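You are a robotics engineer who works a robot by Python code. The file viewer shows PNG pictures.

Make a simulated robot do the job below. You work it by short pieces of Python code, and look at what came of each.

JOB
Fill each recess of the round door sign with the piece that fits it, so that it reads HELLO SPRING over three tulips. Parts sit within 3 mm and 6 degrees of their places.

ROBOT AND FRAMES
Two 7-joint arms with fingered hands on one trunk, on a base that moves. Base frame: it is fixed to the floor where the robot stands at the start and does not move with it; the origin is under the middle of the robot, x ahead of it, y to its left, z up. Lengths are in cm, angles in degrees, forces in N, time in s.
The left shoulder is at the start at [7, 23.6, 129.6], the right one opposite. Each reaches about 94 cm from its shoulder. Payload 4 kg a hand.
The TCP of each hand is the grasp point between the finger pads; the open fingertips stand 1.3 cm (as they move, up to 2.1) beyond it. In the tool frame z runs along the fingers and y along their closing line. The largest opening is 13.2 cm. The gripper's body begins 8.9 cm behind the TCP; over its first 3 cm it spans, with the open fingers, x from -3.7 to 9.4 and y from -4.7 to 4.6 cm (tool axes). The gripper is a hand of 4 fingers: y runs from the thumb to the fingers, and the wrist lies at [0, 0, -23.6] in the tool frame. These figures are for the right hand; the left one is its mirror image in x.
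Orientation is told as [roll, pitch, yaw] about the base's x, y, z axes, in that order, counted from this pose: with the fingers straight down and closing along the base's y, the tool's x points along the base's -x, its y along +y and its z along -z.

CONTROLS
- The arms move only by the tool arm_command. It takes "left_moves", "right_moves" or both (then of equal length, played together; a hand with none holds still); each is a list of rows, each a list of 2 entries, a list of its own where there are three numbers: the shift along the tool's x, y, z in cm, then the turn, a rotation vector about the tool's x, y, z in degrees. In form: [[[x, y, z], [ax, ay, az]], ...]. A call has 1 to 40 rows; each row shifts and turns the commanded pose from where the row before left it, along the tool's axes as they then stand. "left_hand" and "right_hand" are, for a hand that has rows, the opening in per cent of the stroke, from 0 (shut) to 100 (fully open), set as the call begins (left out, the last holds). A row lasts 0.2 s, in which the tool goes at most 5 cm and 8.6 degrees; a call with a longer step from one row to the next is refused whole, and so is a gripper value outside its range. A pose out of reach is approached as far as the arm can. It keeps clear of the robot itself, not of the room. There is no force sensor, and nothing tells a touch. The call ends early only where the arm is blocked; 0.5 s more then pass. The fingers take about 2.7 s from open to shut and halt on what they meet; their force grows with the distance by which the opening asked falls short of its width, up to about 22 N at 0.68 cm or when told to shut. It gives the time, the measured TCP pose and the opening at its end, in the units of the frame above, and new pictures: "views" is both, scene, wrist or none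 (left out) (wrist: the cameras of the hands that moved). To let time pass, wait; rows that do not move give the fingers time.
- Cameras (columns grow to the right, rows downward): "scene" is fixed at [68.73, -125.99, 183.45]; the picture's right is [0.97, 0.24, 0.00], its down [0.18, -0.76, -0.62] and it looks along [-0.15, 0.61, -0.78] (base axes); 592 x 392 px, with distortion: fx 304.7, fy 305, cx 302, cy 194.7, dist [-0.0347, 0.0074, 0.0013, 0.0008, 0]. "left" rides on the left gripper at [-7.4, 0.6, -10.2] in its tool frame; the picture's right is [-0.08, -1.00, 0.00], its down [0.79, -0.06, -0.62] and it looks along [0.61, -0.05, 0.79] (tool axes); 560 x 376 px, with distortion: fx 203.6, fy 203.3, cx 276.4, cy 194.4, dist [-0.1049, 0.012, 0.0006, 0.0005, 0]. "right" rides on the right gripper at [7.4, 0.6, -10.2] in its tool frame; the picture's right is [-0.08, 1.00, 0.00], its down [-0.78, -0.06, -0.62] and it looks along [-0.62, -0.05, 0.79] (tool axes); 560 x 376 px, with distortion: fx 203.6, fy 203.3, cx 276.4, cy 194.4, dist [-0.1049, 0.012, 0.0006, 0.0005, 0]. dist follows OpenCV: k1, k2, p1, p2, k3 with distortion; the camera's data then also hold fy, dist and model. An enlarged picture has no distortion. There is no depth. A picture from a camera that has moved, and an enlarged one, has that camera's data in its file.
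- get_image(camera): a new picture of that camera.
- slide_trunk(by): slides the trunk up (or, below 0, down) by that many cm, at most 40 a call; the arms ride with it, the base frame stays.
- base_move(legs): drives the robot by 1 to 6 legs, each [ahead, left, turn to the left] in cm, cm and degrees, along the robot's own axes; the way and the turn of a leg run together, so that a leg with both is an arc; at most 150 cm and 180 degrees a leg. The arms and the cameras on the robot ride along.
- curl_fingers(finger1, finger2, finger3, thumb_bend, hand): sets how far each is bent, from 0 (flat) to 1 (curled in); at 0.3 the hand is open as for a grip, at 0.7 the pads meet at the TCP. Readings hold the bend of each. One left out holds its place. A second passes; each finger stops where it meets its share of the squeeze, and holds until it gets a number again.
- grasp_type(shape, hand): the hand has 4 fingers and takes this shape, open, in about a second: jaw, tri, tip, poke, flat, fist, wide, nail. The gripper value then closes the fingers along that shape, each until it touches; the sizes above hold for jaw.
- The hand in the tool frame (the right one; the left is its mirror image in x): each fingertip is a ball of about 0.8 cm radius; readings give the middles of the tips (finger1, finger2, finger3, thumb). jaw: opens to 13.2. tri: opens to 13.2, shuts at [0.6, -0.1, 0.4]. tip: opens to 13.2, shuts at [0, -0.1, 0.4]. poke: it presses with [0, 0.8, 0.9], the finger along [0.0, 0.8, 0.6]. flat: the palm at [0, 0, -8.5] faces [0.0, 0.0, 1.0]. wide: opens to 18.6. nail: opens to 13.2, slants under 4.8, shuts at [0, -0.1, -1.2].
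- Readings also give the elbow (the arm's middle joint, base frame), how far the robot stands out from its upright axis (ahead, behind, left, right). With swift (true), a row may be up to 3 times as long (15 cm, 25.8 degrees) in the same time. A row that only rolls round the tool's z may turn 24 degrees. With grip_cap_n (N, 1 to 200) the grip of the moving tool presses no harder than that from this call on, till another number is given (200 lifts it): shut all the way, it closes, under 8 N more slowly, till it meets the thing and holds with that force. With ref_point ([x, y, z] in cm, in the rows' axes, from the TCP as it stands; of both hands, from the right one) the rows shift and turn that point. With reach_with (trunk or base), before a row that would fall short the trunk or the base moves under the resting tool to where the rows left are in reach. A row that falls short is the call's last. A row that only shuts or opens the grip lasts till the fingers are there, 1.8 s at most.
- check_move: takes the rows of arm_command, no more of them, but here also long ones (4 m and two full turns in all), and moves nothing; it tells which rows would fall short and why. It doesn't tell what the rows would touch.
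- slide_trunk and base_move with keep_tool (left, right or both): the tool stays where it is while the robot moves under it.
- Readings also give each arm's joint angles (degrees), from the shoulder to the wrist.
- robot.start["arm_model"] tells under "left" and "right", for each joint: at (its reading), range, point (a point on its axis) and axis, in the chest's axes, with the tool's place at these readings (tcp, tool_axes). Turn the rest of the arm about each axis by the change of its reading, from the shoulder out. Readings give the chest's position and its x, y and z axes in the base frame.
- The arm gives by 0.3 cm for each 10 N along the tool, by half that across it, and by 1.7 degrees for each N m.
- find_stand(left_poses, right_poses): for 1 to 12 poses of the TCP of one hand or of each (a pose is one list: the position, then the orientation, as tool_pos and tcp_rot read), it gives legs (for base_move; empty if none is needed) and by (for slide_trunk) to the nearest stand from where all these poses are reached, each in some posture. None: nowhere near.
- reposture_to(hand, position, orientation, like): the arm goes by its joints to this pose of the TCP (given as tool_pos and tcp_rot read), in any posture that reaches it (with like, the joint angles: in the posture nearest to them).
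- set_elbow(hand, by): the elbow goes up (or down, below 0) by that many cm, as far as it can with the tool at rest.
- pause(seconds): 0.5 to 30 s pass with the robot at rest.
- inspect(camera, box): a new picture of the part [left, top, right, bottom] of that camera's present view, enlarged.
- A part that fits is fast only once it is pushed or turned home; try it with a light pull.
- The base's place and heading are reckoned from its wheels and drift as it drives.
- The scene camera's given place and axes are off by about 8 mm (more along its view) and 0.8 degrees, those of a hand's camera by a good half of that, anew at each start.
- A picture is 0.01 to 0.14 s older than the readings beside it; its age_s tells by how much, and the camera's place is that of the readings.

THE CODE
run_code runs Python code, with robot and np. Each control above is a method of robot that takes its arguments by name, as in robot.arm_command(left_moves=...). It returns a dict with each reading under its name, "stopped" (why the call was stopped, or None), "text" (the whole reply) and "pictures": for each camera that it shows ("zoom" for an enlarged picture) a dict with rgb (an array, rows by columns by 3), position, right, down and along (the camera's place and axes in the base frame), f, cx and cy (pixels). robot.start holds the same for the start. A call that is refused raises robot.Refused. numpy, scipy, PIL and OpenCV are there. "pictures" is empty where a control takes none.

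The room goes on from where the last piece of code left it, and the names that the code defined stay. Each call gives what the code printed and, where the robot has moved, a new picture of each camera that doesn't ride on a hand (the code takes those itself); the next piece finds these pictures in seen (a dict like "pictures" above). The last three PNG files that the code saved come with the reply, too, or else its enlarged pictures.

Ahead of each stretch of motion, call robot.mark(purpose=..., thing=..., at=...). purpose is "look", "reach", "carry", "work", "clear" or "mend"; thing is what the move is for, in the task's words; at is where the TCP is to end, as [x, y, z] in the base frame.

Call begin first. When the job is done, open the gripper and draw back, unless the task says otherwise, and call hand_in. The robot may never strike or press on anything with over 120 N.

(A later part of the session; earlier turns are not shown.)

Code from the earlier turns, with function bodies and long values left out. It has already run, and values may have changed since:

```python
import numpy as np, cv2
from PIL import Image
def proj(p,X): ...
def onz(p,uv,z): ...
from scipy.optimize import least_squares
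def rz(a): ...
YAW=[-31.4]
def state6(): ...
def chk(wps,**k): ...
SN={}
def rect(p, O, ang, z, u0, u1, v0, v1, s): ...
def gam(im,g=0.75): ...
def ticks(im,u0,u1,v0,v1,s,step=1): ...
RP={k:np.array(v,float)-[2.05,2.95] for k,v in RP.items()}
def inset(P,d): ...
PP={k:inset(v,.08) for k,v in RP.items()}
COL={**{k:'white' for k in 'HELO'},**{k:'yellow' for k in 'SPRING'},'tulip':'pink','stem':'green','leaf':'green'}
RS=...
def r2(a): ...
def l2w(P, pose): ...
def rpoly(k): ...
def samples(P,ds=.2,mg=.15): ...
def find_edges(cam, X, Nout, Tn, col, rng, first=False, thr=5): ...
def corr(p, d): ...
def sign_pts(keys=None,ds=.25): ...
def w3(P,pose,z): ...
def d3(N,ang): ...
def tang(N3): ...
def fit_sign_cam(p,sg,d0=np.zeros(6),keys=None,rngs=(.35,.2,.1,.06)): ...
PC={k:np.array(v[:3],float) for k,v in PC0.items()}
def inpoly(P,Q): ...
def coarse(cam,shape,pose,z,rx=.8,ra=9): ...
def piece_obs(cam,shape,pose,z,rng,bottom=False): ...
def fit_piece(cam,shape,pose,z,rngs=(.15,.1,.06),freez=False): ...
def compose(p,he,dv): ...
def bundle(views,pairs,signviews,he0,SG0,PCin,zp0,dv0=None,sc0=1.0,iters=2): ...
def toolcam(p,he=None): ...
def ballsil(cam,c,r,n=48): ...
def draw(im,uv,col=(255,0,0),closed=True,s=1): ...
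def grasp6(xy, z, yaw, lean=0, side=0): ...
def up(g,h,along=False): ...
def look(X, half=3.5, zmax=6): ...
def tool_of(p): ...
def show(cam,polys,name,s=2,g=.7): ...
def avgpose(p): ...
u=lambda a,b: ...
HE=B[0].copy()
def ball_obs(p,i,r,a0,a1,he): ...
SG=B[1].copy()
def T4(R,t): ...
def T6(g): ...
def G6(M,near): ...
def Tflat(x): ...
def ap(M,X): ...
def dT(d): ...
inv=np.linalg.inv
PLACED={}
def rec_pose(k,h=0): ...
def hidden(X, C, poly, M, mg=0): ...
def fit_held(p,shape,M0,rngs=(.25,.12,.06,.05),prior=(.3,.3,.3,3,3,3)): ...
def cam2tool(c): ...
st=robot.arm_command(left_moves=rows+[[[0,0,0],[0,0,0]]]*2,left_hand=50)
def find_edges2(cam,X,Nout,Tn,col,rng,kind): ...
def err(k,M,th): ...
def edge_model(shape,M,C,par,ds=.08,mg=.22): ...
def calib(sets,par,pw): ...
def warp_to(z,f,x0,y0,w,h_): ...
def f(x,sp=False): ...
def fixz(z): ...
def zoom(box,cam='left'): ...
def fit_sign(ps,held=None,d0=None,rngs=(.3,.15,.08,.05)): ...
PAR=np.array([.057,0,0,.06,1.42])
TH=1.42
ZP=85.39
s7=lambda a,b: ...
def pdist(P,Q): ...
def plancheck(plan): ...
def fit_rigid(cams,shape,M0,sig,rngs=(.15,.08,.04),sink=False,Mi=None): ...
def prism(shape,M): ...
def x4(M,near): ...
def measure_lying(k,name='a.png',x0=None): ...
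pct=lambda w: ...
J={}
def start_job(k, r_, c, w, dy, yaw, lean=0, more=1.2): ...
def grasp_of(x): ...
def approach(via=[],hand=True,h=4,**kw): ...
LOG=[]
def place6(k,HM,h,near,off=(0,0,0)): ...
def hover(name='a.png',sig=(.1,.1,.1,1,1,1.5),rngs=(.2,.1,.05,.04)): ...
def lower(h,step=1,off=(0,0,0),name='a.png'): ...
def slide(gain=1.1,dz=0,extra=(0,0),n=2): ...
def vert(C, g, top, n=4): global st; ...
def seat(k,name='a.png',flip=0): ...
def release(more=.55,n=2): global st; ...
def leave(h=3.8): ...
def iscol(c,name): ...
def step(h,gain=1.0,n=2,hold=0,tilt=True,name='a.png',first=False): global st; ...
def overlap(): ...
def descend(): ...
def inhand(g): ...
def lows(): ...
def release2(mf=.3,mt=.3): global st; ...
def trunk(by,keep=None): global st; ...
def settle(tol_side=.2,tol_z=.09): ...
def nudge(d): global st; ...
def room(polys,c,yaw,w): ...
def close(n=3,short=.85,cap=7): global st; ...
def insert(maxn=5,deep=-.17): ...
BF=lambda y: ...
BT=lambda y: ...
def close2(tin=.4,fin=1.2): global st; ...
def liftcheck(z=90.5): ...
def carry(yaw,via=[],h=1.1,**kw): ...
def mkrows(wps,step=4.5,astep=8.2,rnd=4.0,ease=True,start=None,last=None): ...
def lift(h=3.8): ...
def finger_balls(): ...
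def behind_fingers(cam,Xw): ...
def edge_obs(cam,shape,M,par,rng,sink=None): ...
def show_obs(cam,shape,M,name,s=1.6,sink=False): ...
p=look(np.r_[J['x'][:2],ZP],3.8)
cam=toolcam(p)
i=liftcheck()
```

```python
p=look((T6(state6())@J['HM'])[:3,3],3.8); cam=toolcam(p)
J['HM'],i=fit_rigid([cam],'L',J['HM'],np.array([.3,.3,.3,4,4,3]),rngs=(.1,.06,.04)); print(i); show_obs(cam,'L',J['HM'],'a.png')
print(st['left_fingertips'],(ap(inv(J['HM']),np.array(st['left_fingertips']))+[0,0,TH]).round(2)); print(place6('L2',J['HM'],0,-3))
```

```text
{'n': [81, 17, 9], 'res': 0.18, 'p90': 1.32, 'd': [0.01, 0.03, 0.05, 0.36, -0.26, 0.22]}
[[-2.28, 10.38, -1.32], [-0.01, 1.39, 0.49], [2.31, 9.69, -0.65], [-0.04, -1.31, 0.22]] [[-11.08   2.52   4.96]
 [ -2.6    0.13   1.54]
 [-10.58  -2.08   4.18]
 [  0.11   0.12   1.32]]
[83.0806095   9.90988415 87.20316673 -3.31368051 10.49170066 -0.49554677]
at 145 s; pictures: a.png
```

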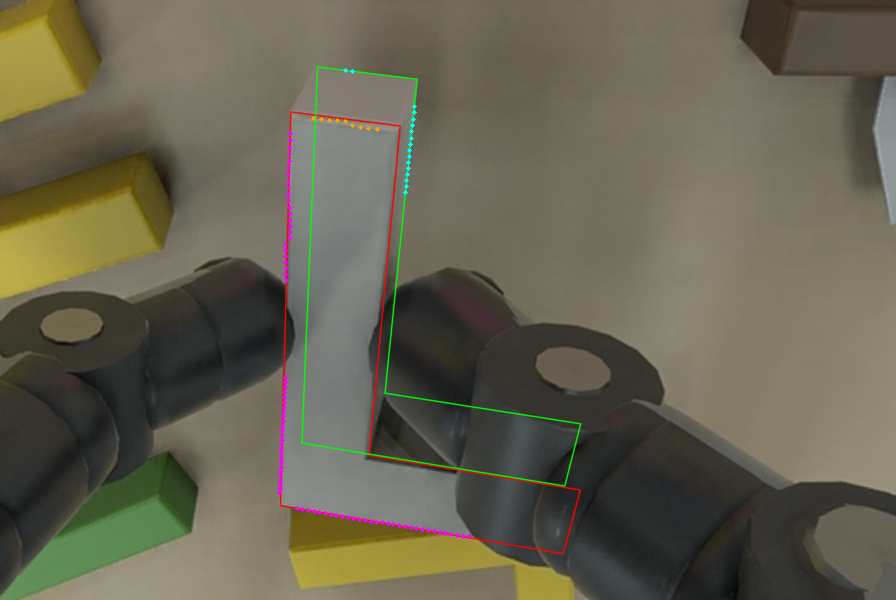

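```python
def place6(k,HM,h,near,off=(0,0,0)):
    tl=J.get('tilt',(0,0))
    M=Tflat(rec_pose(k,h-TH))@dT(np.r_[off[0],off[1],0,tl[0],tl[1],off[2]])@T4(rz(J.get('flip',0)),[0,0,TH])
    return G6(M@inv(HM),near)
def hover(name='a.png',sig=(.1,.1,.1,1,1,1.5),rngs=(.2,.1,.05,.04)):
    k,shape,HM=J['r'],J['sh'],J['HM']
    X=(T6(state6())@HM)[:3,3]; p1=look(X,4.0); p2=look(X-[0,0,1.5],10)
    d,i2=fit_sign([p1,p2],(shape,HM)); cam=corr(corr(p1,HE),d); TT=cam2tool(cam)
    h0=err(k,TT@HM,TH)[2]
    M,i1=fit_rigid([cam],shape,TT@HM,np.array(sig),rngs=rngs,sink=h0<-.06); J['HM']=inv(TT)@M
    e=err(k,M@T4(rz(-J.get('flip',0)),[0,0,0]),TH); J['e']=e; J['TT']=G6(TT,YAW[0]); J['pics']=(p1,p2,d,cam)
    tips=ap(TT,np.array(st['left_fingertips']))[:,2]-SG[3]-[.8,.8,.8,.97]
    print(' held',i1,'\n sign',i2); print(' FOOT u,v,h',e[:3].round(3),'tilts,turn',e[3:].round(2),'foot low/high',np.round(lows(),2),'tips over sign',tips.round(2))
    LOG.append((k,st['time_s'],e.copy(),J['TT'].copy()))
    im=show(cam,prism(shape,M)+[(w3(rpoly(r_),SG,SG[3]),(255,255,0)) for r_ in RS if r_ not in PLACED and np.hypot(*(rec_pose(r_)[:2]-X[:2]))<9],name,1.5)
    return e
J['tilt']=(0,-6); carry(-3,h=1.35);
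```

```text
t 149.5 pos [83.34, 10.04, 88.41] rot [4.3, 0.0, -3.3] w 10.35 q [97.3, 86.1, -125.5, 99.8, -64.8, -7.4, -139.2] elb [64.19, 24.13, 133.44] chest 134.46 
 held {'n': [81, 39, 9], 'res': 0.22, 'p90': 1.02, 'd': [0.0, 0.03, 0.04, 0.54, -0.32, -0.18]} 
 sign {'n': [13, 702], 'res': [0.11, 0.14], 'd': [-0.03, 0.02, -0.01, -0.18, 0.05, 0.01]}
 FOOT u,v,h [0.03  0.31  1.414] tilts,turn [ 0.52 -6.58 -0.15] foot low/high [1.16 1.62] tips over sign [4.3  1.83 3.58 1.73]
at 149 s; pictures: scene, a.png
```

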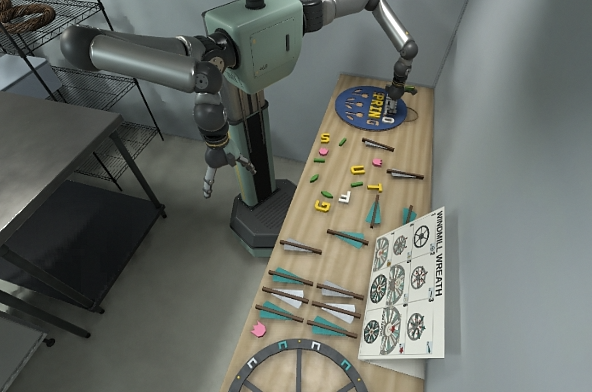

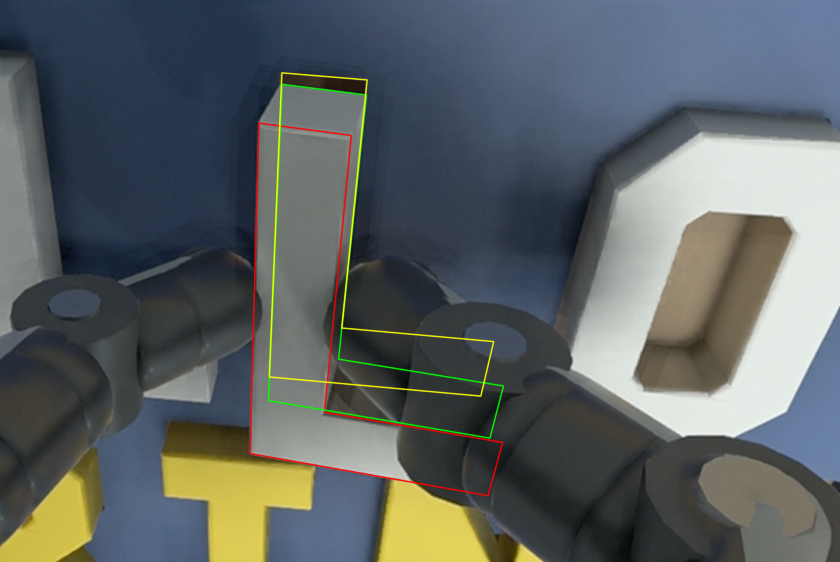

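```python
def fit_sign(ps,held=None,d0=None,rngs=(.3,.15,.08,.05)):
    o,n,kk=sign_pts(ds=.12); o=o+n*.008; X=w3(o,SG,SG[3]); N=d3(n,SG[2]); d=np.zeros(6) if d0 is None else np.array(d0,float)
    base=[corr(p,HE) for p in ps]; filled=np.isin(kk,list(PLACED))
    for rng in rngs:
        c0=corr(base[0],d); C=c0['position']; vis=~behind_fingers(c0,X)
        for k in PLACED:
            M=Tflat(rec_pose(k,-.4)); near=np.linalg.norm(X[:,:2]-M[:2,3],axis=1)<8
            vis[near]&=~(hidden(X[near]-N[near]*.03,C,RP[RS[k][0]],M)|hidden(X[near]-N[near]*.25,C,RP[RS[k][0]],M))
        if held is not None: vis&=~hidden(X,C,PP[held[0]],cam2tool(c0)@held[1],.1)
        D=[]
        for b in base:
            uv,ni,ok,ppc=find_edges(corr(b,d),X[vis],N[vis],tang(N[vis]),'blue',rng,first=rng<.2,thr=9); D.append((b,X[vis][ok],uv[ok],ni[ok],np.where(filled[vis][ok],.6,1)))
        f=lambda d:np.concatenate([((proj(corr(b,d),x)-uv)*ni).sum(1)*w for b,x,uv,ni,w in D]+[d/[.3,.3,.3,.2,.2,.2]])
        s=least_squares(f,d,loss='soft_l1' if rng>.1 else 'cauchy',f_scale=.5); d=s.x
    n0=len(D[0][1]); J['signobs']=D
    return d,dict(n=[len(x[1]) for x in D],res=[round(float(np.median(abs(s.fun[:n0]))),2) if n0 else None,round(float(np.median(abs(s.fun[:-6]))),2)],d=d.round(2).tolist())
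def show_sign(name='b.png',s=2.4):
    p1,p2,d,_=J['pics']; b,X,uv,ni,w=J['signobs'][1]; cam=corr(b,d)
    im=cv2.resize(gam(p2['rgb'],.7),None,fx=s,fy=s,interpolation=cv2.INTER_CUBIC); r=((proj(cam,X)-uv)*ni).sum(1)
    for q,e in zip(uv,r): cv2.circle(im,tuple(np.round((q+.5)*s-.5).astype(int).tolist()),1,(0,255,0) if abs(e)<.4 else (255,0,0),-1)
    Image.fromarray(im).save(name)
hover(); show_sign()
```

```text
held {'n': [81, 37, 9], 'res': 0.21, 'p90': 0.76, 'd': [0.01, 0.01, 0.01, 0.08, -0.06, 0.27]} 
 sign {'n': [84, 835], 'res': [0.17, 0.15], 'd': [-0.02, 0.03, 0.01, -0.18, 0.06, 0.05]}
 FOOT u,v,h [0.054 0.314 1.419] tilts,turn [ 0.58 -6.67  0.09] foot low/high [1.16 1.63] tips over sign [4.28 1.82 3.57 1.72]
at 149 s; pictures: a.png, b.png
```

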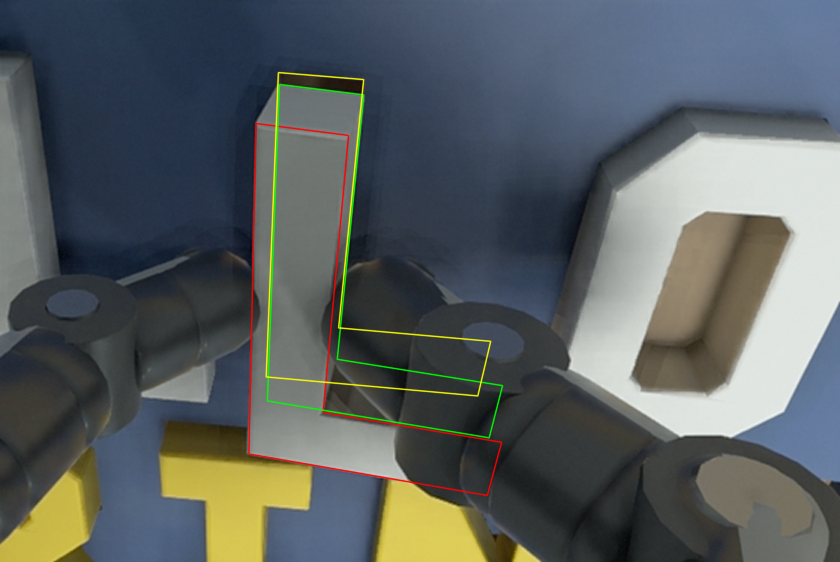

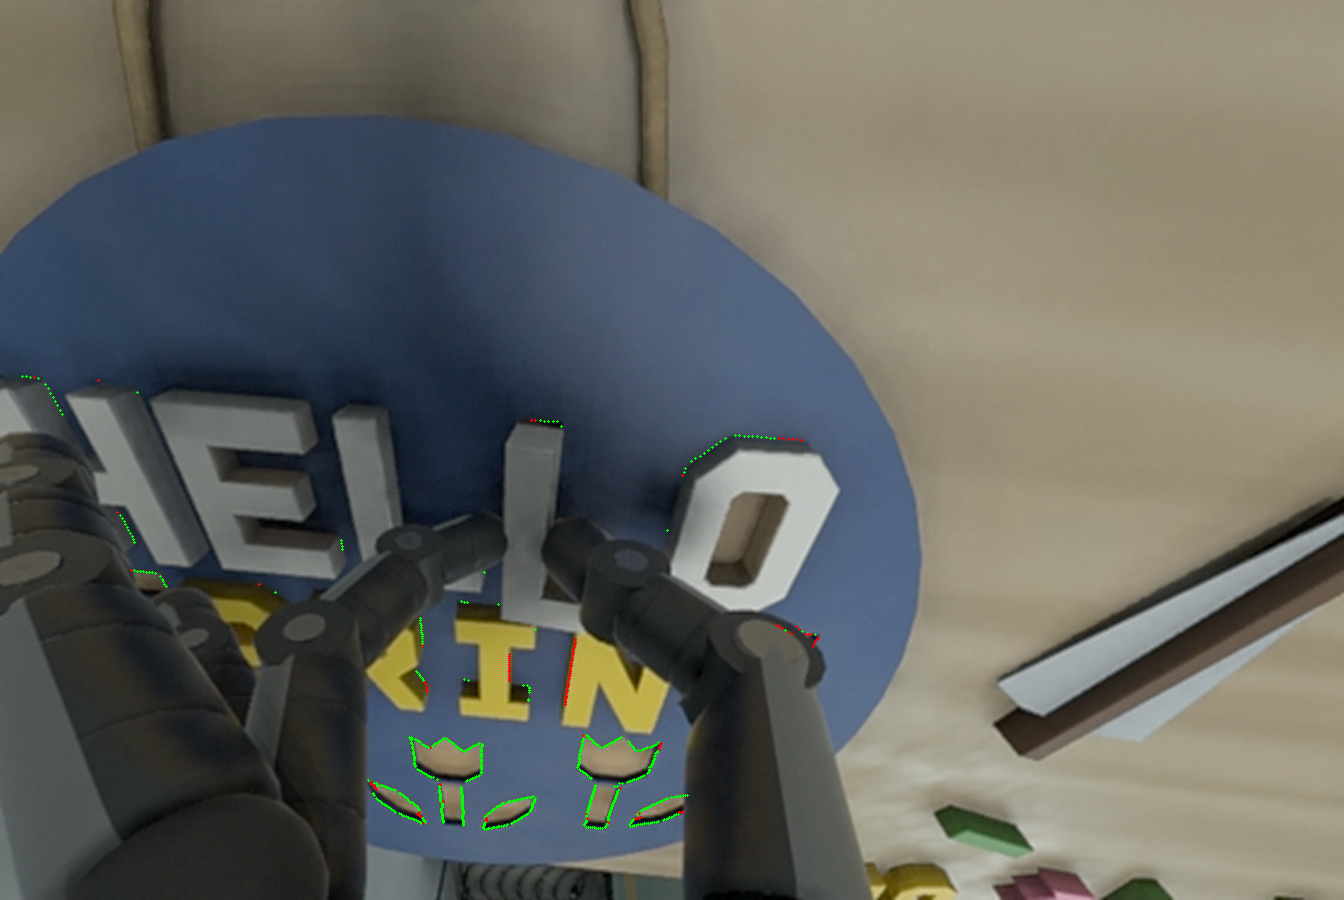

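```python
keep=dict(PLACED); PLACED.clear()
pts=[]
for v in('v4','v5'):
    cam=corr(SN[v],HE); d=fit_sign_cam(cam,SG)[0]; cam=corr(cam,d)
    an=np.radians(np.arange(0,360,.5)); o=18.97*np.c_[np.cos(an),np.sin(an)]; n=o/18.97; X=w3(o,SG,SG[3]); N=d3(n,SG[2])
    uv,ni,ok,ppc=find_edges(cam,X,N,tang(N),'blue',.2,first=True,thr=20)
    W=onz(cam,uv[ok],SG[3]); L=(W[:,:2]-SG[:2])@r2(SG[2]-90); pts.append(L[ppc[ok]>15])
PLACED.update(keep)
L=np.vstack(pts); print(len(L)); best=[]
for Ng in(32,36,40,48,56,64):
    for ph in(0,.5):
        def f(x):
            q=L-x[:2]; a=np.arctan2(q[:,1],q[:,0]); st_=2*np.pi/Ng; da=(a-ph*st_)%st_-st_/2
            return np.hypot(*q.T)*np.cos(da)-x[2]*np.cos(st_/2)
        s=least_squares(f,[0,0,19],loss='cauchy',f_scale=.02); best.append((np.median(abs(s.fun)).round(4),Ng,ph,s.x.round(3)))
best.sort(key=lambda b:b[0]); print(best[:3])
```

```text
561
[(np.float64(0.0074), 48, 0, array([-0.002, -0.204, 19.058])), (np.float64(0.012), 64, 0.5, array([-0.002, -0.202, 19.044])), (np.float64(0.0124), 56, 0, array([-0.001, -0.202, 19.049]))]
at 149 s; pictures: none, as the robot has not moved
```

```python
RIM=np.array([-.002,-.204])+19.058*np.c_[np.cos(np.arange(48)*np.pi/24),np.sin(np.arange(48)*np.pi/24)]
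_SP={}
def sign_pts(keys=None,ds=.25):
    if ds in _SP and keys is None: return _SP[ds]
    o=[];n=[];kk=[]
    for k in keys or RS:
        a,b,_=samples(rpoly(k),ds); o.append(a); n.append(-b); kk+=[k]*len(a)
    a,b,_=samples(inset(RIM,.008),ds*2.5); o.append(a); n.append(b); kk+=['rim']*len(a)
    r=np.vstack(o),np.vstack(n),np.array(kk)
    if keys is None: _SP[ds]=r
    return r
hover()
step(.42,gain=.8,first=True,hold=1); show_sign()
```

```text
held {'n': [81, 37, 9], 'res': 0.22, 'p90': 0.81, 'd': [0.0, 0.0, 0.01, 0.07, 0.01, 0.0]} 
 sign {'n': [80, 970], 'res': [0.16, 0.14], 'd': [-0.01, 0.01, 0.01, -0.21, 0.0, 0.04]}
 FOOT u,v,h [0.056 0.315 1.416] tilts,turn [ 0.61 -6.62  0.08] foot low/high [1.16 1.62] tips over sign [4.28 1.81 3.57 1.71]
t 150.5 pos [83.15, 10.1, 87.51] rot [5.1, 0.9, -3.8] w 10.35 q [95.9, 84.7, -126.2, 98.8, -63.8, -7.3, -139.2] elb [64.88, 23.4, 133.1] chest 134.46 
 held {'n': [82, 39, 11], 'res': 0.2, 'p90': 0.57, 'd': [-0.0, -0.01, 0.0, 0.04, 0.19, -0.21]} 
 sign {'n': [99, 930], 'res': [0.15, 0.14], 'd': [-0.09, -0.05, 0.07, -0.05, 0.02, 0.14]}
 FOOT u,v,h [-0.122 -0.032  0.446] tilts,turn [-0.14 -5.63 -0.57] foot low/high [0.25 0.64] tips over sign [3.44 0.88 2.78 0.74]
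 cmd [-0.235  0.041 -0.982 -0.135  0.642  0.563] did [-0.303  0.159 -0.951 -0.508  0.84   0.696] worst overlap 0.101
at 151 s; pictures: scene, a.png, b.png
```

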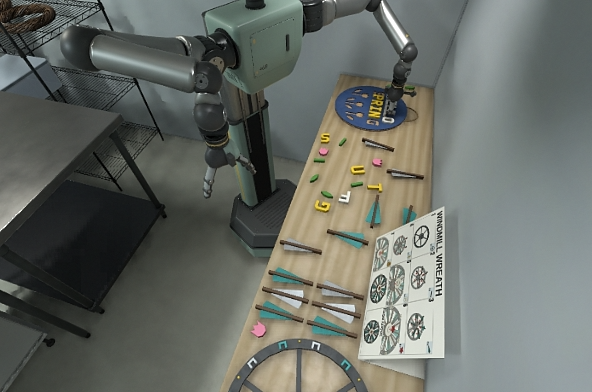

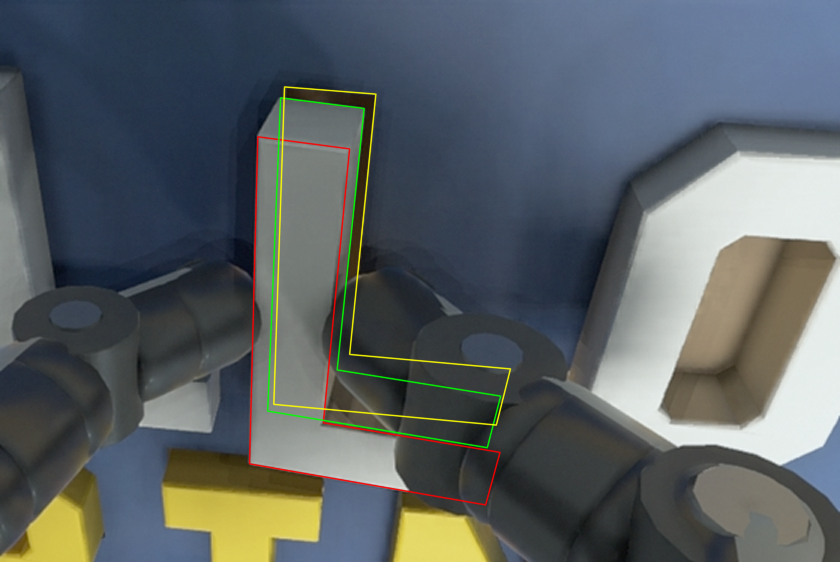

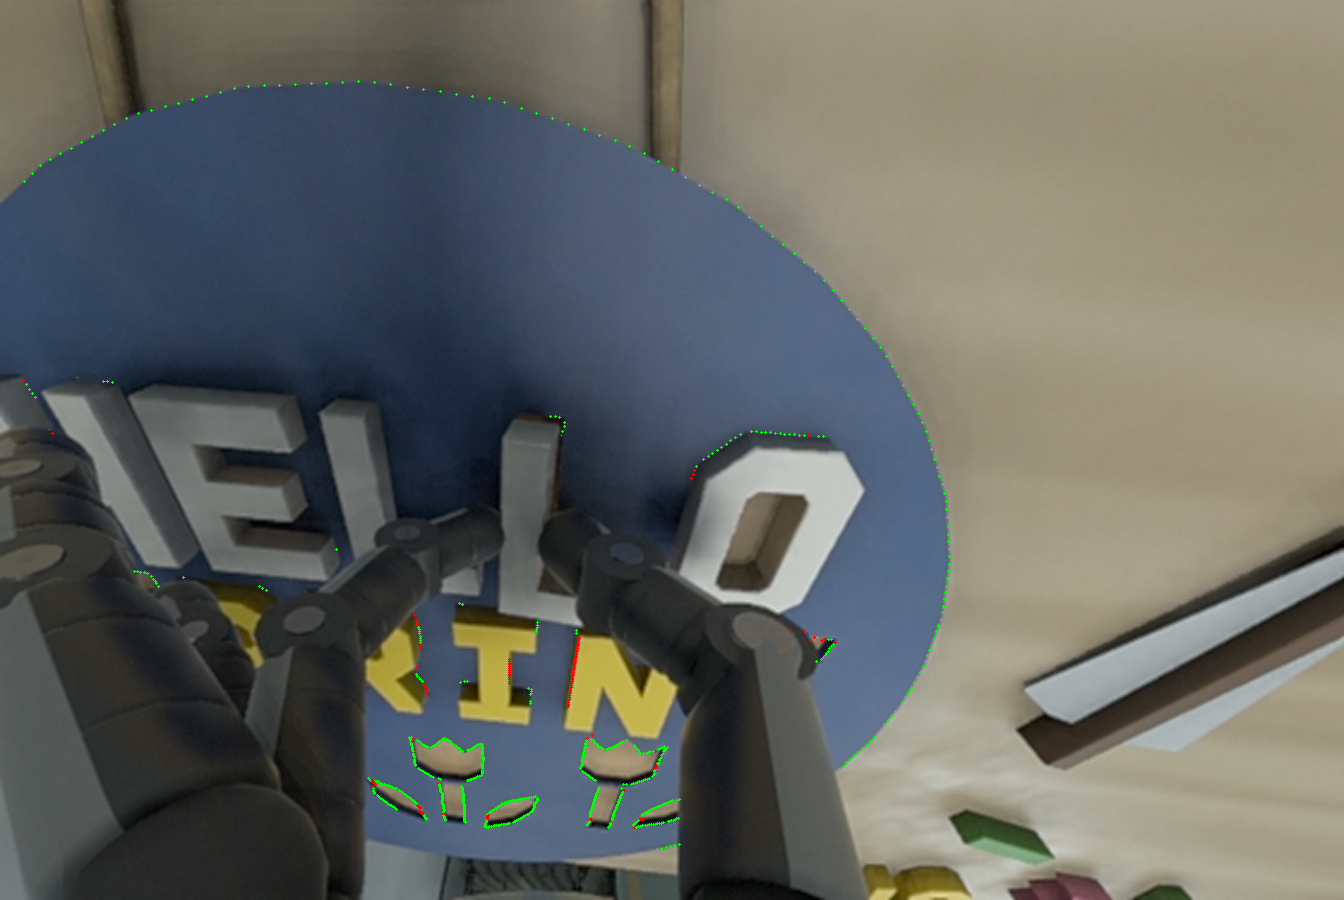

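```python
step(.03,gain=1.0,n=1,hold=1,tilt=False,first=True);
```

```text
t 151.4 pos [83.16, 10.03, 87.05] rot [5.1, 1.0, -3.3] w 10.35 q [95.1, 83.9, -126.4, 98.3, -62.9, -7.0, -138.4] elb [65.76, 23.15, 133.25] chest 134.46 
 held {'n': [81, 37, 13], 'res': 0.18, 'p90': 0.86, 'd': [-0.01, -0.05, -0.04, 0.23, -0.02, 0.07]} 
 sign {'n': [99, 923], 'res': [0.22, 0.16], 'd': [0.05, 0.02, -0.05, -0.01, -0.05, 0.06]}
 FOOT u,v,h [ 0.032 -0.005 -0.059] tilts,turn [ 0.01 -5.58  0.  ] foot low/high [-0.25  0.13] tips over sign [2.98 0.42 2.33 0.27]
 cmd [ 0.015 -0.122 -0.416  0.568 -0.006  0.05 ] did [ 0.056 -0.161 -0.464  0.485  0.076  0.146] worst overlap -0.018
at 151 s; pictures: scene, a.png
```

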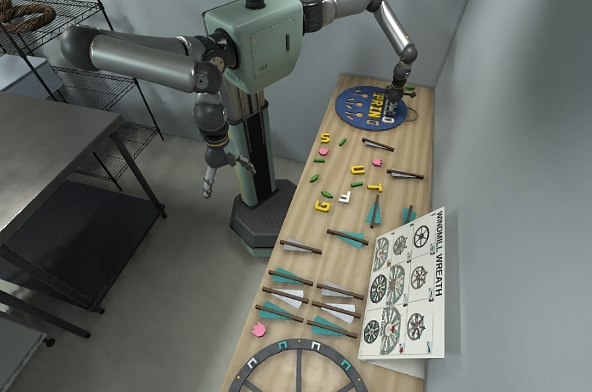

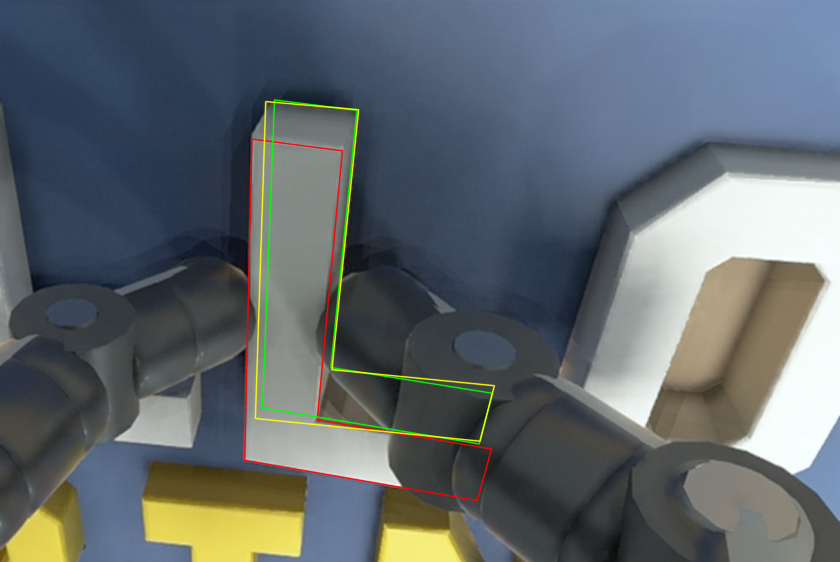

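```python
release2(.35,.35)
```

```text
tips [[-0.01, 1.39, 0.49], [-0.04, -1.31, 0.22]] -> 1.87 -1.79
t 152.7 pos [83.05, 10.0, 87.06] rot [5.1, 0.9, -3.3] w 10.84 q [95.2, 84.0, -126.3, 98.3, -63.0, -7.0, -138.5] elb [65.29, 23.24, 133.13] chest 134.47 
[[0.03, 1.89, 0.51], [0.03, -1.66, 0.38]]
 seat L2 [-0.027  0.092 -0.365] [ 0.49  0.15 -0.17] foot heights -0.4 -0.34 {'n': [101, 50, 14], 'res': 0.22, 'p90': 1.09, 'd': [-0.02, 0.08, -0.17, 0.49, 0.15, -0.17]} {'n': [103, 929], 'res': [0.18, 0.14], 'd': [0.04, 0.06, -0.04, -0.16, -0.03, 0.06]}
SEATED
at 153 s; pictures: scene, a.png
```

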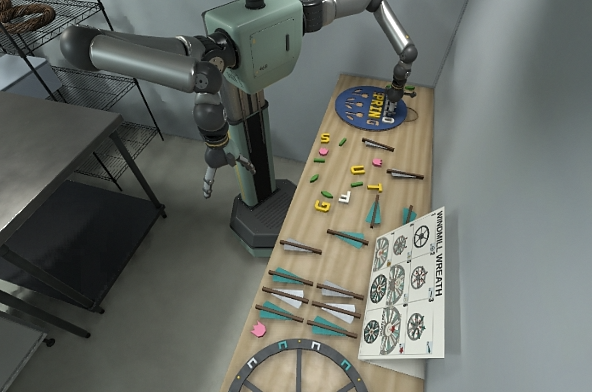

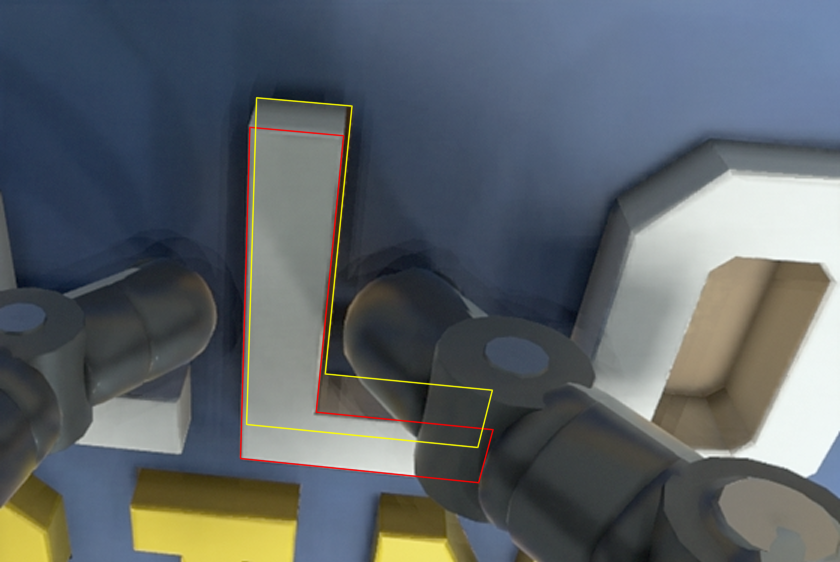

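```python
lift()
HG=1.45; start_job('G','G',(1.1,0),5.79,90,-95,more=1.1); g=grasp_of(np.r_[PC['G'],ZP])
r=chk([up(g,4),g,up(g,-.4)],rnd=.1)
if 'every row' in r['text']: approach()
```

```text
t 153.9 pos [83.1, 9.94, 90.8] rot [5.1, 0.9, -3.3] w 11.0 q [98.8, 87.4, -122.2, 101.6, -71.0, -7.4, -138.3] elb [63.67, 24.23, 133.47] chest 134.46 
20 every row is in reach
left fingertips at the last pose, as now bent (base frame): [[71.3, -57.5, 86.9], [63.1, -54.5, 85.0], [71.6, -52.9, 86.9], [59.4, -54.2, 85.1]]
t 158.7 pos [61.08, -54.35, 89.92] rot [0.4, 0.1, -95.0] w 6.84 q [88.7, -10.6, -114.1, 69.5, -67.2, 6.4, -161.9] elb [66.12, -28.32, 132.22] chest 134.02 
piece G [ 60.69 -55.37 174.61  85.39] {'n': [162, 115, 60], 'res': 0.33, 'p90': 0.75, 'd': [-0.02, -0.03, 0.0, -0.01, -0.09, 0.09]} tool [ 61.04 -54.33  89.9  -94.99  -0.01  -0.39]
move [-0.21  0.05 -4.04 -0.4   0.01  0.39] bend [0.01, 0.49, 0.02, 0.49]
at 159 s; pictures: scene, a.png
```

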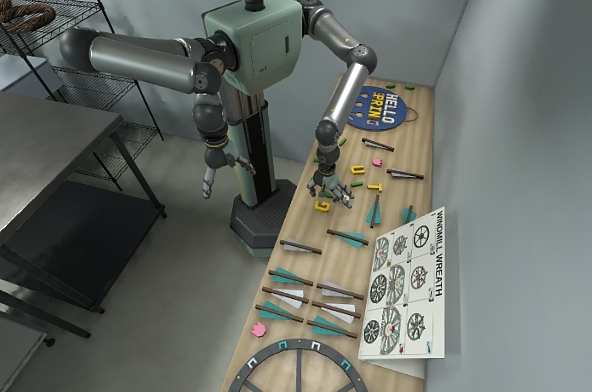

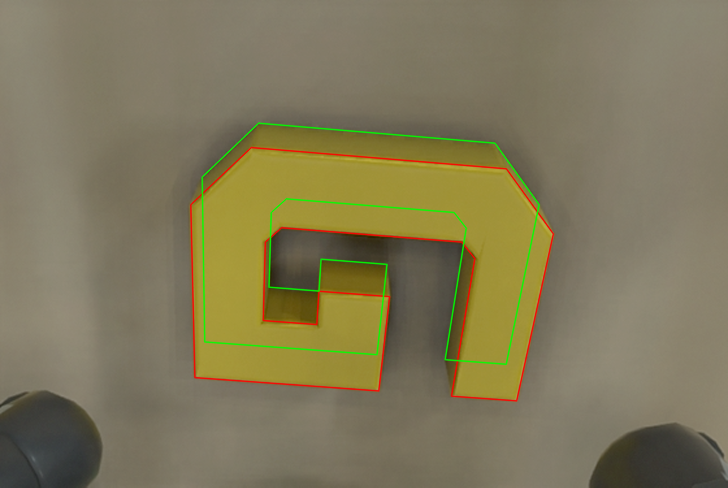

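```python
descend(); settle(); close2(); carry(87);
```

```text
t 160.0 pos [60.88, -54.17, 85.75] rot [-0.2, 0.1, -95.6] w 6.84 q [84.5, -12.1, -117.3, 65.0, -63.7, 5.8, -164.4] elb [65.15, -28.68, 129.44] chest 134.02 
piece G [ 60.66 -55.27 174.53  85.37] {'n': [162, 82, 60], 'res': 0.55, 'p90': 0.98, 'd': [-0.01, -0.02, -0.02, -0.0, -0.15, 0.11]} tool [ 60.88 -54.14  85.76 -95.55   0.12   0.18]
left to go [-0.09 -0.04  0.08  0.08 -0.12 -0.18]
t 161.2 pos [60.9, -54.16, 85.78] rot [-0.2, 0.1, -95.5] w 12.76 q [84.5, -12.0, -117.3, 65.0, -63.8, 5.8, -164.4] elb [65.15, -28.68, 129.44] chest 134.02 
[[0.0, 3.63, 0.48], [-0.04, -3.6, 0.24]]
in hand {'n': [132, 109, 60], 'res': 0.4, 'p90': 0.81, 'd': [-0.03, -0.13, 0.01, 0.5, -1.37, -1.06]} ball middles over foot [1.31 1.52] gap 5.49 [0.0, 0.53, 0.01, 0.54]
t 167.6 pos [75.25, 0.11, 88.29] rot [0.3, -1.0, 88.3] w 12.64 q [79.2, 83.6, -108.1, 118.1, -65.7, -14.5, -28.5] elb [65.24, 22.89, 132.28] chest 134.19 
 held {'n': [133, 110, 60], 'res': 0.19, 'p90': 0.92, 'd': [-0.02, -0.14, -0.04, -0.57, -0.63, 0.0]} 
 sign {'n': [73, 519], 'res': [0.35, 0.22], 'd': [-0.07, 0.17, -0.08, 0.07, -0.01, -0.06]}
 FOOT u,v,h [ 0.096 -0.229  1.089] tilts,turn [-0.59 -0.77 -0.08] foot low/high [1.04 1.15] tips over sign [3.4  1.68 3.4  1.54]
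at 168 s; pictures: scene, b.png, a.png
```

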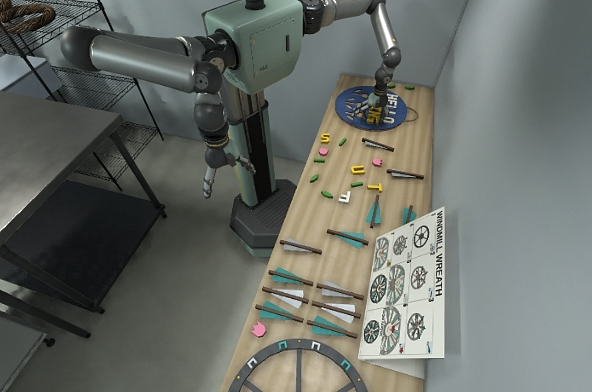

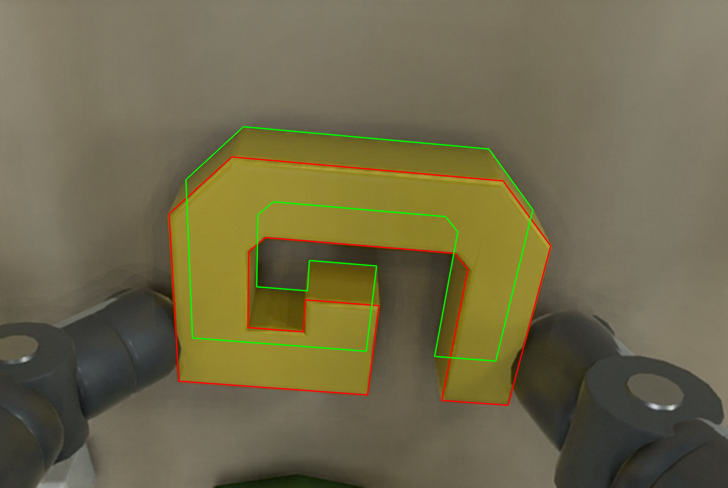

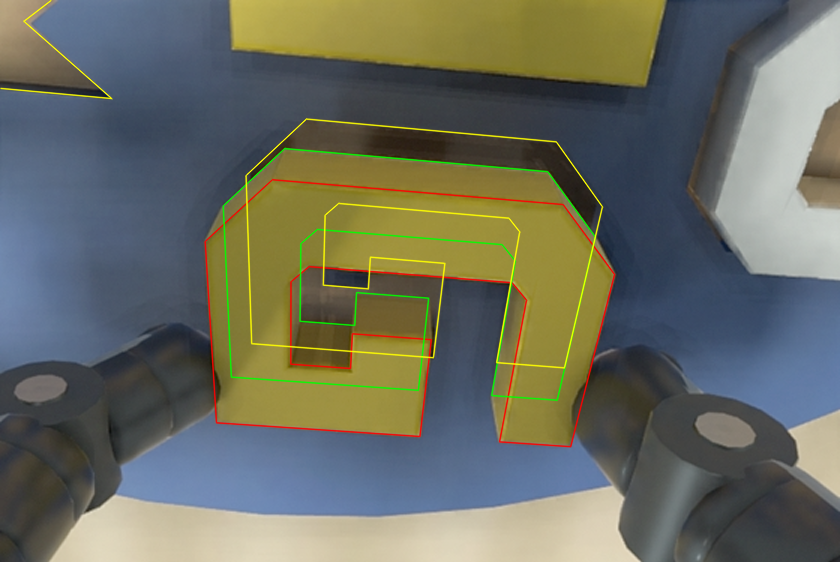

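```python
ok=insert(deep=-.22)
```

```text
t 168.6 pos [75.54, 0.21, 87.22] rot [-0.3, -1.8, 88.6] w 12.64 q [78.0, 82.5, -108.7, 117.2, -64.3, -16.0, -28.2] elb [65.57, 22.7, 131.69] chest 134.19 
 held {'n': [134, 115, 60], 'res': 0.26, 'p90': 0.69, 'd': [-0.0, 0.01, 0.0, -0.1, -0.02, -0.05]} 
 sign {'n': [37, 489], 'res': [0.23, 0.22], 'd': [-0.13, -0.07, -0.05, 0.1, 0.02, -0.15]}
 FOOT u,v,h [-0.054 -0.062  0.08 ] tilts,turn [-0.14 -0.07  0.24] foot low/high [0.07 0.09] tips over sign [2.3  0.62 2.24 0.55]
 cmd [ 0.183  0.053 -0.904  0.086  0.746 -0.617] did [ 0.16   0.12  -1.025  0.376  0.698 -0.566] worst overlap 0.032
t 169.6 pos [75.5, -0.02, 87.08] rot [-0.1, -1.8, 88.7] w 12.9 q [77.6, 82.0, -108.8, 116.6, -63.8, -16.0, -28.3] elb [66.22, 22.53, 131.53] chest 134.19 
 held {'n': [136, 0, 60], 'res': 0.29, 'p90': 0.87, 'd': [-0.02, 0.1, 0.01, -0.4, 0.86, 0.71]} 
 sign {'n': [41, 521], 'res': [0.21, 0.22], 'd': [-0.15, -0.04, -0.01, -0.06, 0.05, -0.11]}
 FOOT u,v,h [ 0.014  0.064 -0.249] tilts,turn [-0.65  0.8   0.92] foot low/high [-0.31 -0.2 ] tips over sign [1.98 0.24 1.92 0.18]
 cmd [ 0.04  -0.043 -0.3   -0.227 -0.001 -0.007] did [ 0.035 -0.115 -0.335 -0.025  0.017  0.103] worst overlap 0.046
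IN -0.31 -0.2
at 170 s; pictures: scene, a.png
```

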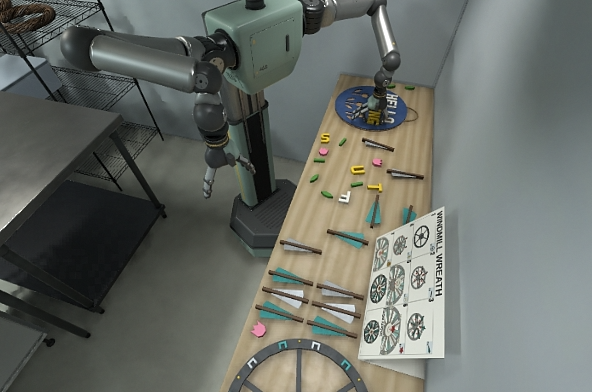

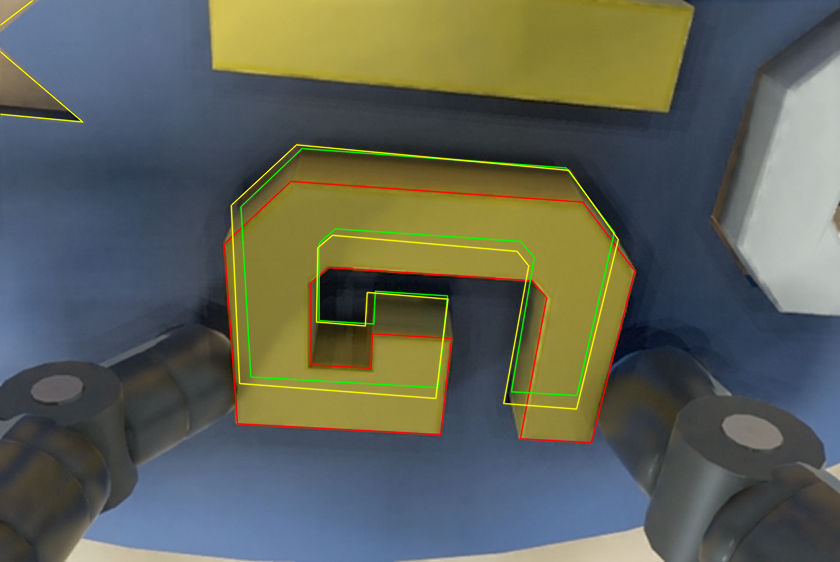

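```python
release2(); assert 'G' in PLACED
trunk(9)
start_job('S','S',(.8,0),5.79,-90,10,more=1.1); J['flip']=180; g=grasp_of(np.r_[PC['S'],ZP]); print(g)
r=chk([np.r_[64,-12,92,40,0,0],up(g,4),g,up(g,-.4)],rnd=2)
```

```text
tips [[-0.06, 3.6, 0.5], [-0.02, -3.71, 0.4]] -> 4.02 -4.14
t 170.9 pos [75.53, -0.03, 87.07] rot [-0.2, -1.8, 88.7] w 13.26 q [77.6, 82.0, -108.8, 116.6, -63.8, -16.1, -28.3] elb [66.22, 22.53, 131.53] chest 134.19 
[[0.02, 3.83, 0.54], [0.05, -4.19, 0.27]]
 seat G [-0.007  0.069 -0.428] [-0.19  0.18  0.01] foot heights -0.44 -0.42 {'n': [157, 0, 60], 'res': 0.18, 'p90': 0.65, 'd': [-0.0, 0.07, -0.23, -0.19, 0.18, 0.01]} {'n': [53, 528], 'res': [0.33, 0.24], 'd': [-0.17, -0.04, -0.01, -0.06, 0.06, -0.1]}
SEATED
t 172.5 pos [75.61, 0.13, 95.87] rot [-0.3, -1.8, 88.7] w 13.26 q [79.5, 81.9, -111.1, 116.6, -63.3, -16.1, -28.2] elb [65.85, 22.29, 140.61] chest 143.33 
[ 55.04220408 -15.53946589  85.86        10.06616858  -0.           0.        ]
14 every row is in reach
left fingertips at the last pose, as now bent (base frame): [[55.4, -4.8, 86.8], [54.2, -11.5, 84.9], [50.9, -5.7, 86.8], [55.6, -19.5, 85.2]]
at 173 s; pictures: scene, a.png
```

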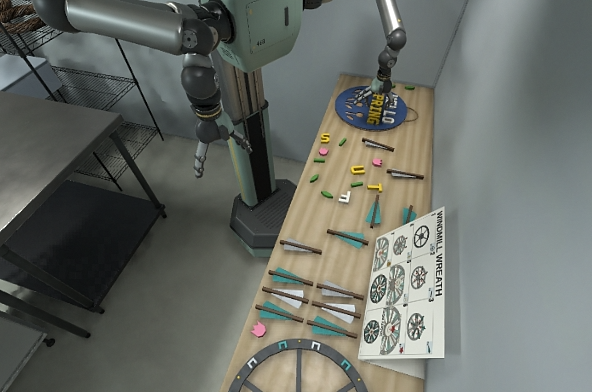

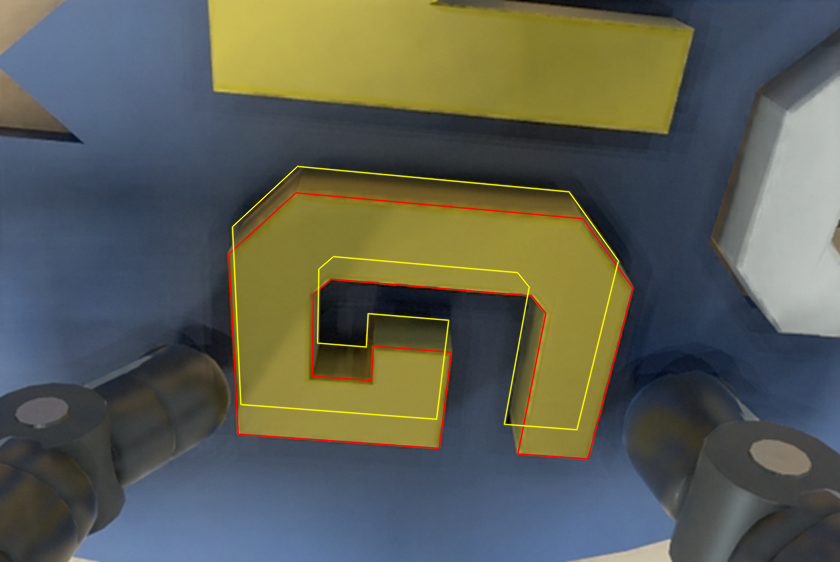

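```python
approach(); descend(); settle(tol_side=.13)
```

```text
t 176.2 pos [54.91, -15.68, 89.99] rot [0.1, -0.2, 9.8] w 6.88 q [66.1, 44.5, -118.7, 129.5, -62.6, -41.6, -59.7] elb [74.28, 3.88, 131.3] chest 143.42 
piece S [ 54.27 -15.78 100.14  85.37] {'n': [145, 70, 38], 'res': 0.25, 'p90': 0.73, 'd': [0.02, 0.01, -0.02, -0.03, -0.01, -0.12]} tool [ 54.94 -15.58  89.92   9.87   0.12  -0.2 ]
move [ 0.11 -0.03 -4.08  0.27 -0.12  0.2 ] bend [0.01, 0.49, 0.02, 0.49]
t 177.4 pos [54.97, -15.55, 85.69] rot [0.1, -0.2, 9.8] w 6.88 q [61.3, 43.9, -119.6, 122.3, -54.7, -43.0, -68.6] elb [73.09, 4.22, 129.36] chest 143.42 
piece S [ 54.25 -15.75 100.13  85.34] {'n': [145, 91, 38], 'res': 0.37, 'p90': 1.17, 'd': [0.02, 0.0, -0.05, -0.05, 0.0, -0.59]} tool [ 55.01 -15.53  85.7    9.85   0.16  -0.17]
left to go [ 0.02 -0.05  0.11  0.29 -0.16  0.17]
t 177.8 pos [54.94, -15.54, 85.87] rot [0.1, 0.3, 10.3] w 6.88 q [61.5, 44.3, -119.4, 122.5, -54.7, -42.3, -68.5] elb [73.14, 4.34, 129.26] chest 143.42 
piece S [ 54.24 -15.72 100.05  85.39] {'n': [130, 108, 38], 'res': 0.36, 'p90': 1.15, 'd': [0.03, -0.02, 0.0, -0.03, 0.0, -0.06]} tool [ 55.01 -15.5   85.93  10.33   0.09   0.32]
left to go [ 0.01 -0.04 -0.06 -0.29 -0.09 -0.32]
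at 178 s; pictures: scene, a.png, b.png
```

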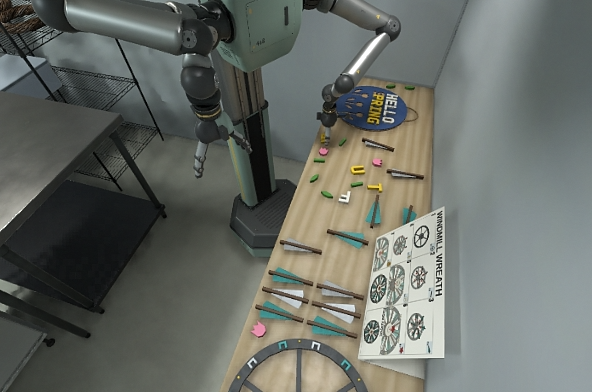

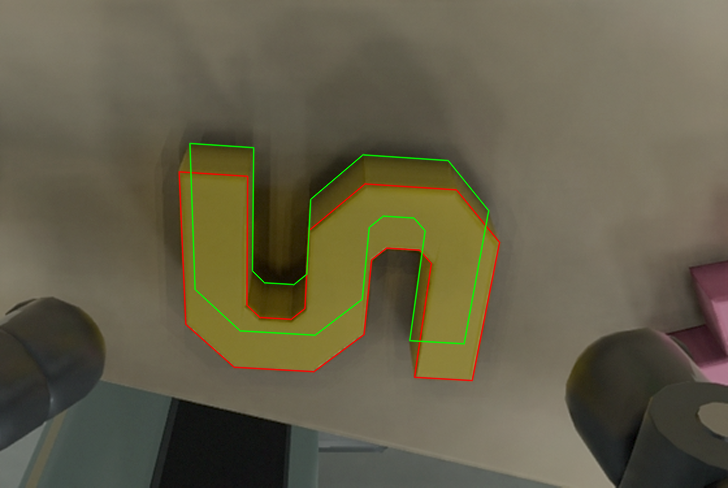

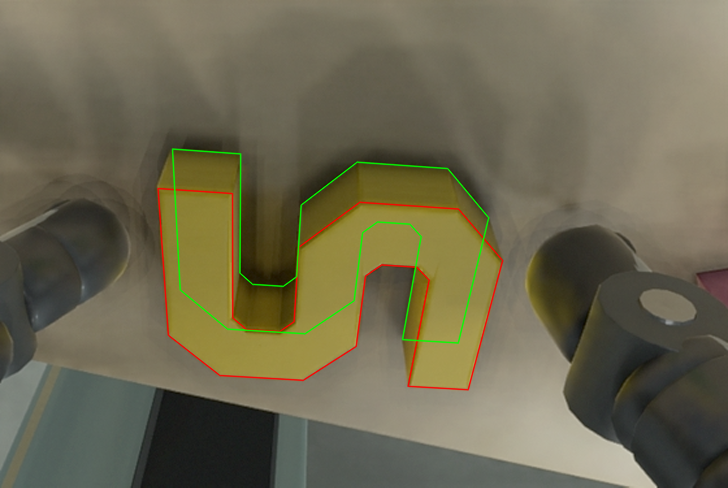

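```python
close2(); carry(87,via=[np.r_[66,-3,90.5,38,0,0]]);
```

```text
t 179.1 pos [54.94, -15.52, 85.86] rot [0.2, 0.3, 10.3] w 12.83 q [61.5, 44.3, -119.4, 122.5, -54.7, -42.3, -68.5] elb [73.14, 4.34, 129.26] chest 143.42 
[[-0.05, 3.59, 0.43], [-0.05, -3.68, 0.32]]
in hand {'n': [122, 89, 38], 'res': 0.3, 'p90': 1.15, 'd': [-0.01, 0.06, 0.04, -0.17, -0.61, 0.73]} ball middles over foot [1.49 1.56] gap 5.53 [0.0, 0.53, 0.01, 0.53]
t 183.5 pos [76.75, 27.67, 88.16] rot [0.4, 1.1, 87.0] w 12.6 q [64.4, 95.7, -119.8, 83.4, -34.9, 9.0, -70.5] elb [59.0, 27.79, 141.82] chest 142.98 
 held {'n': [118, 72, 38], 'res': 0.22, 'p90': 0.48, 'd': [0.01, 0.21, -0.05, 0.46, 0.03, 0.03]} 
 sign {'n': [90, 683], 'res': [0.47, 0.23], 'd': [-0.17, -0.16, -0.17, 0.12, -0.11, 0.19]}
 FOOT u,v,h [-0.161 -0.073  0.768] tilts,turn [-0.45 -0.11 -0.17] foot low/high [0.74 0.79] tips over sign [3.29 1.4  3.29 1.4 ]
at 183 s; pictures: scene, b.png, a.png
```

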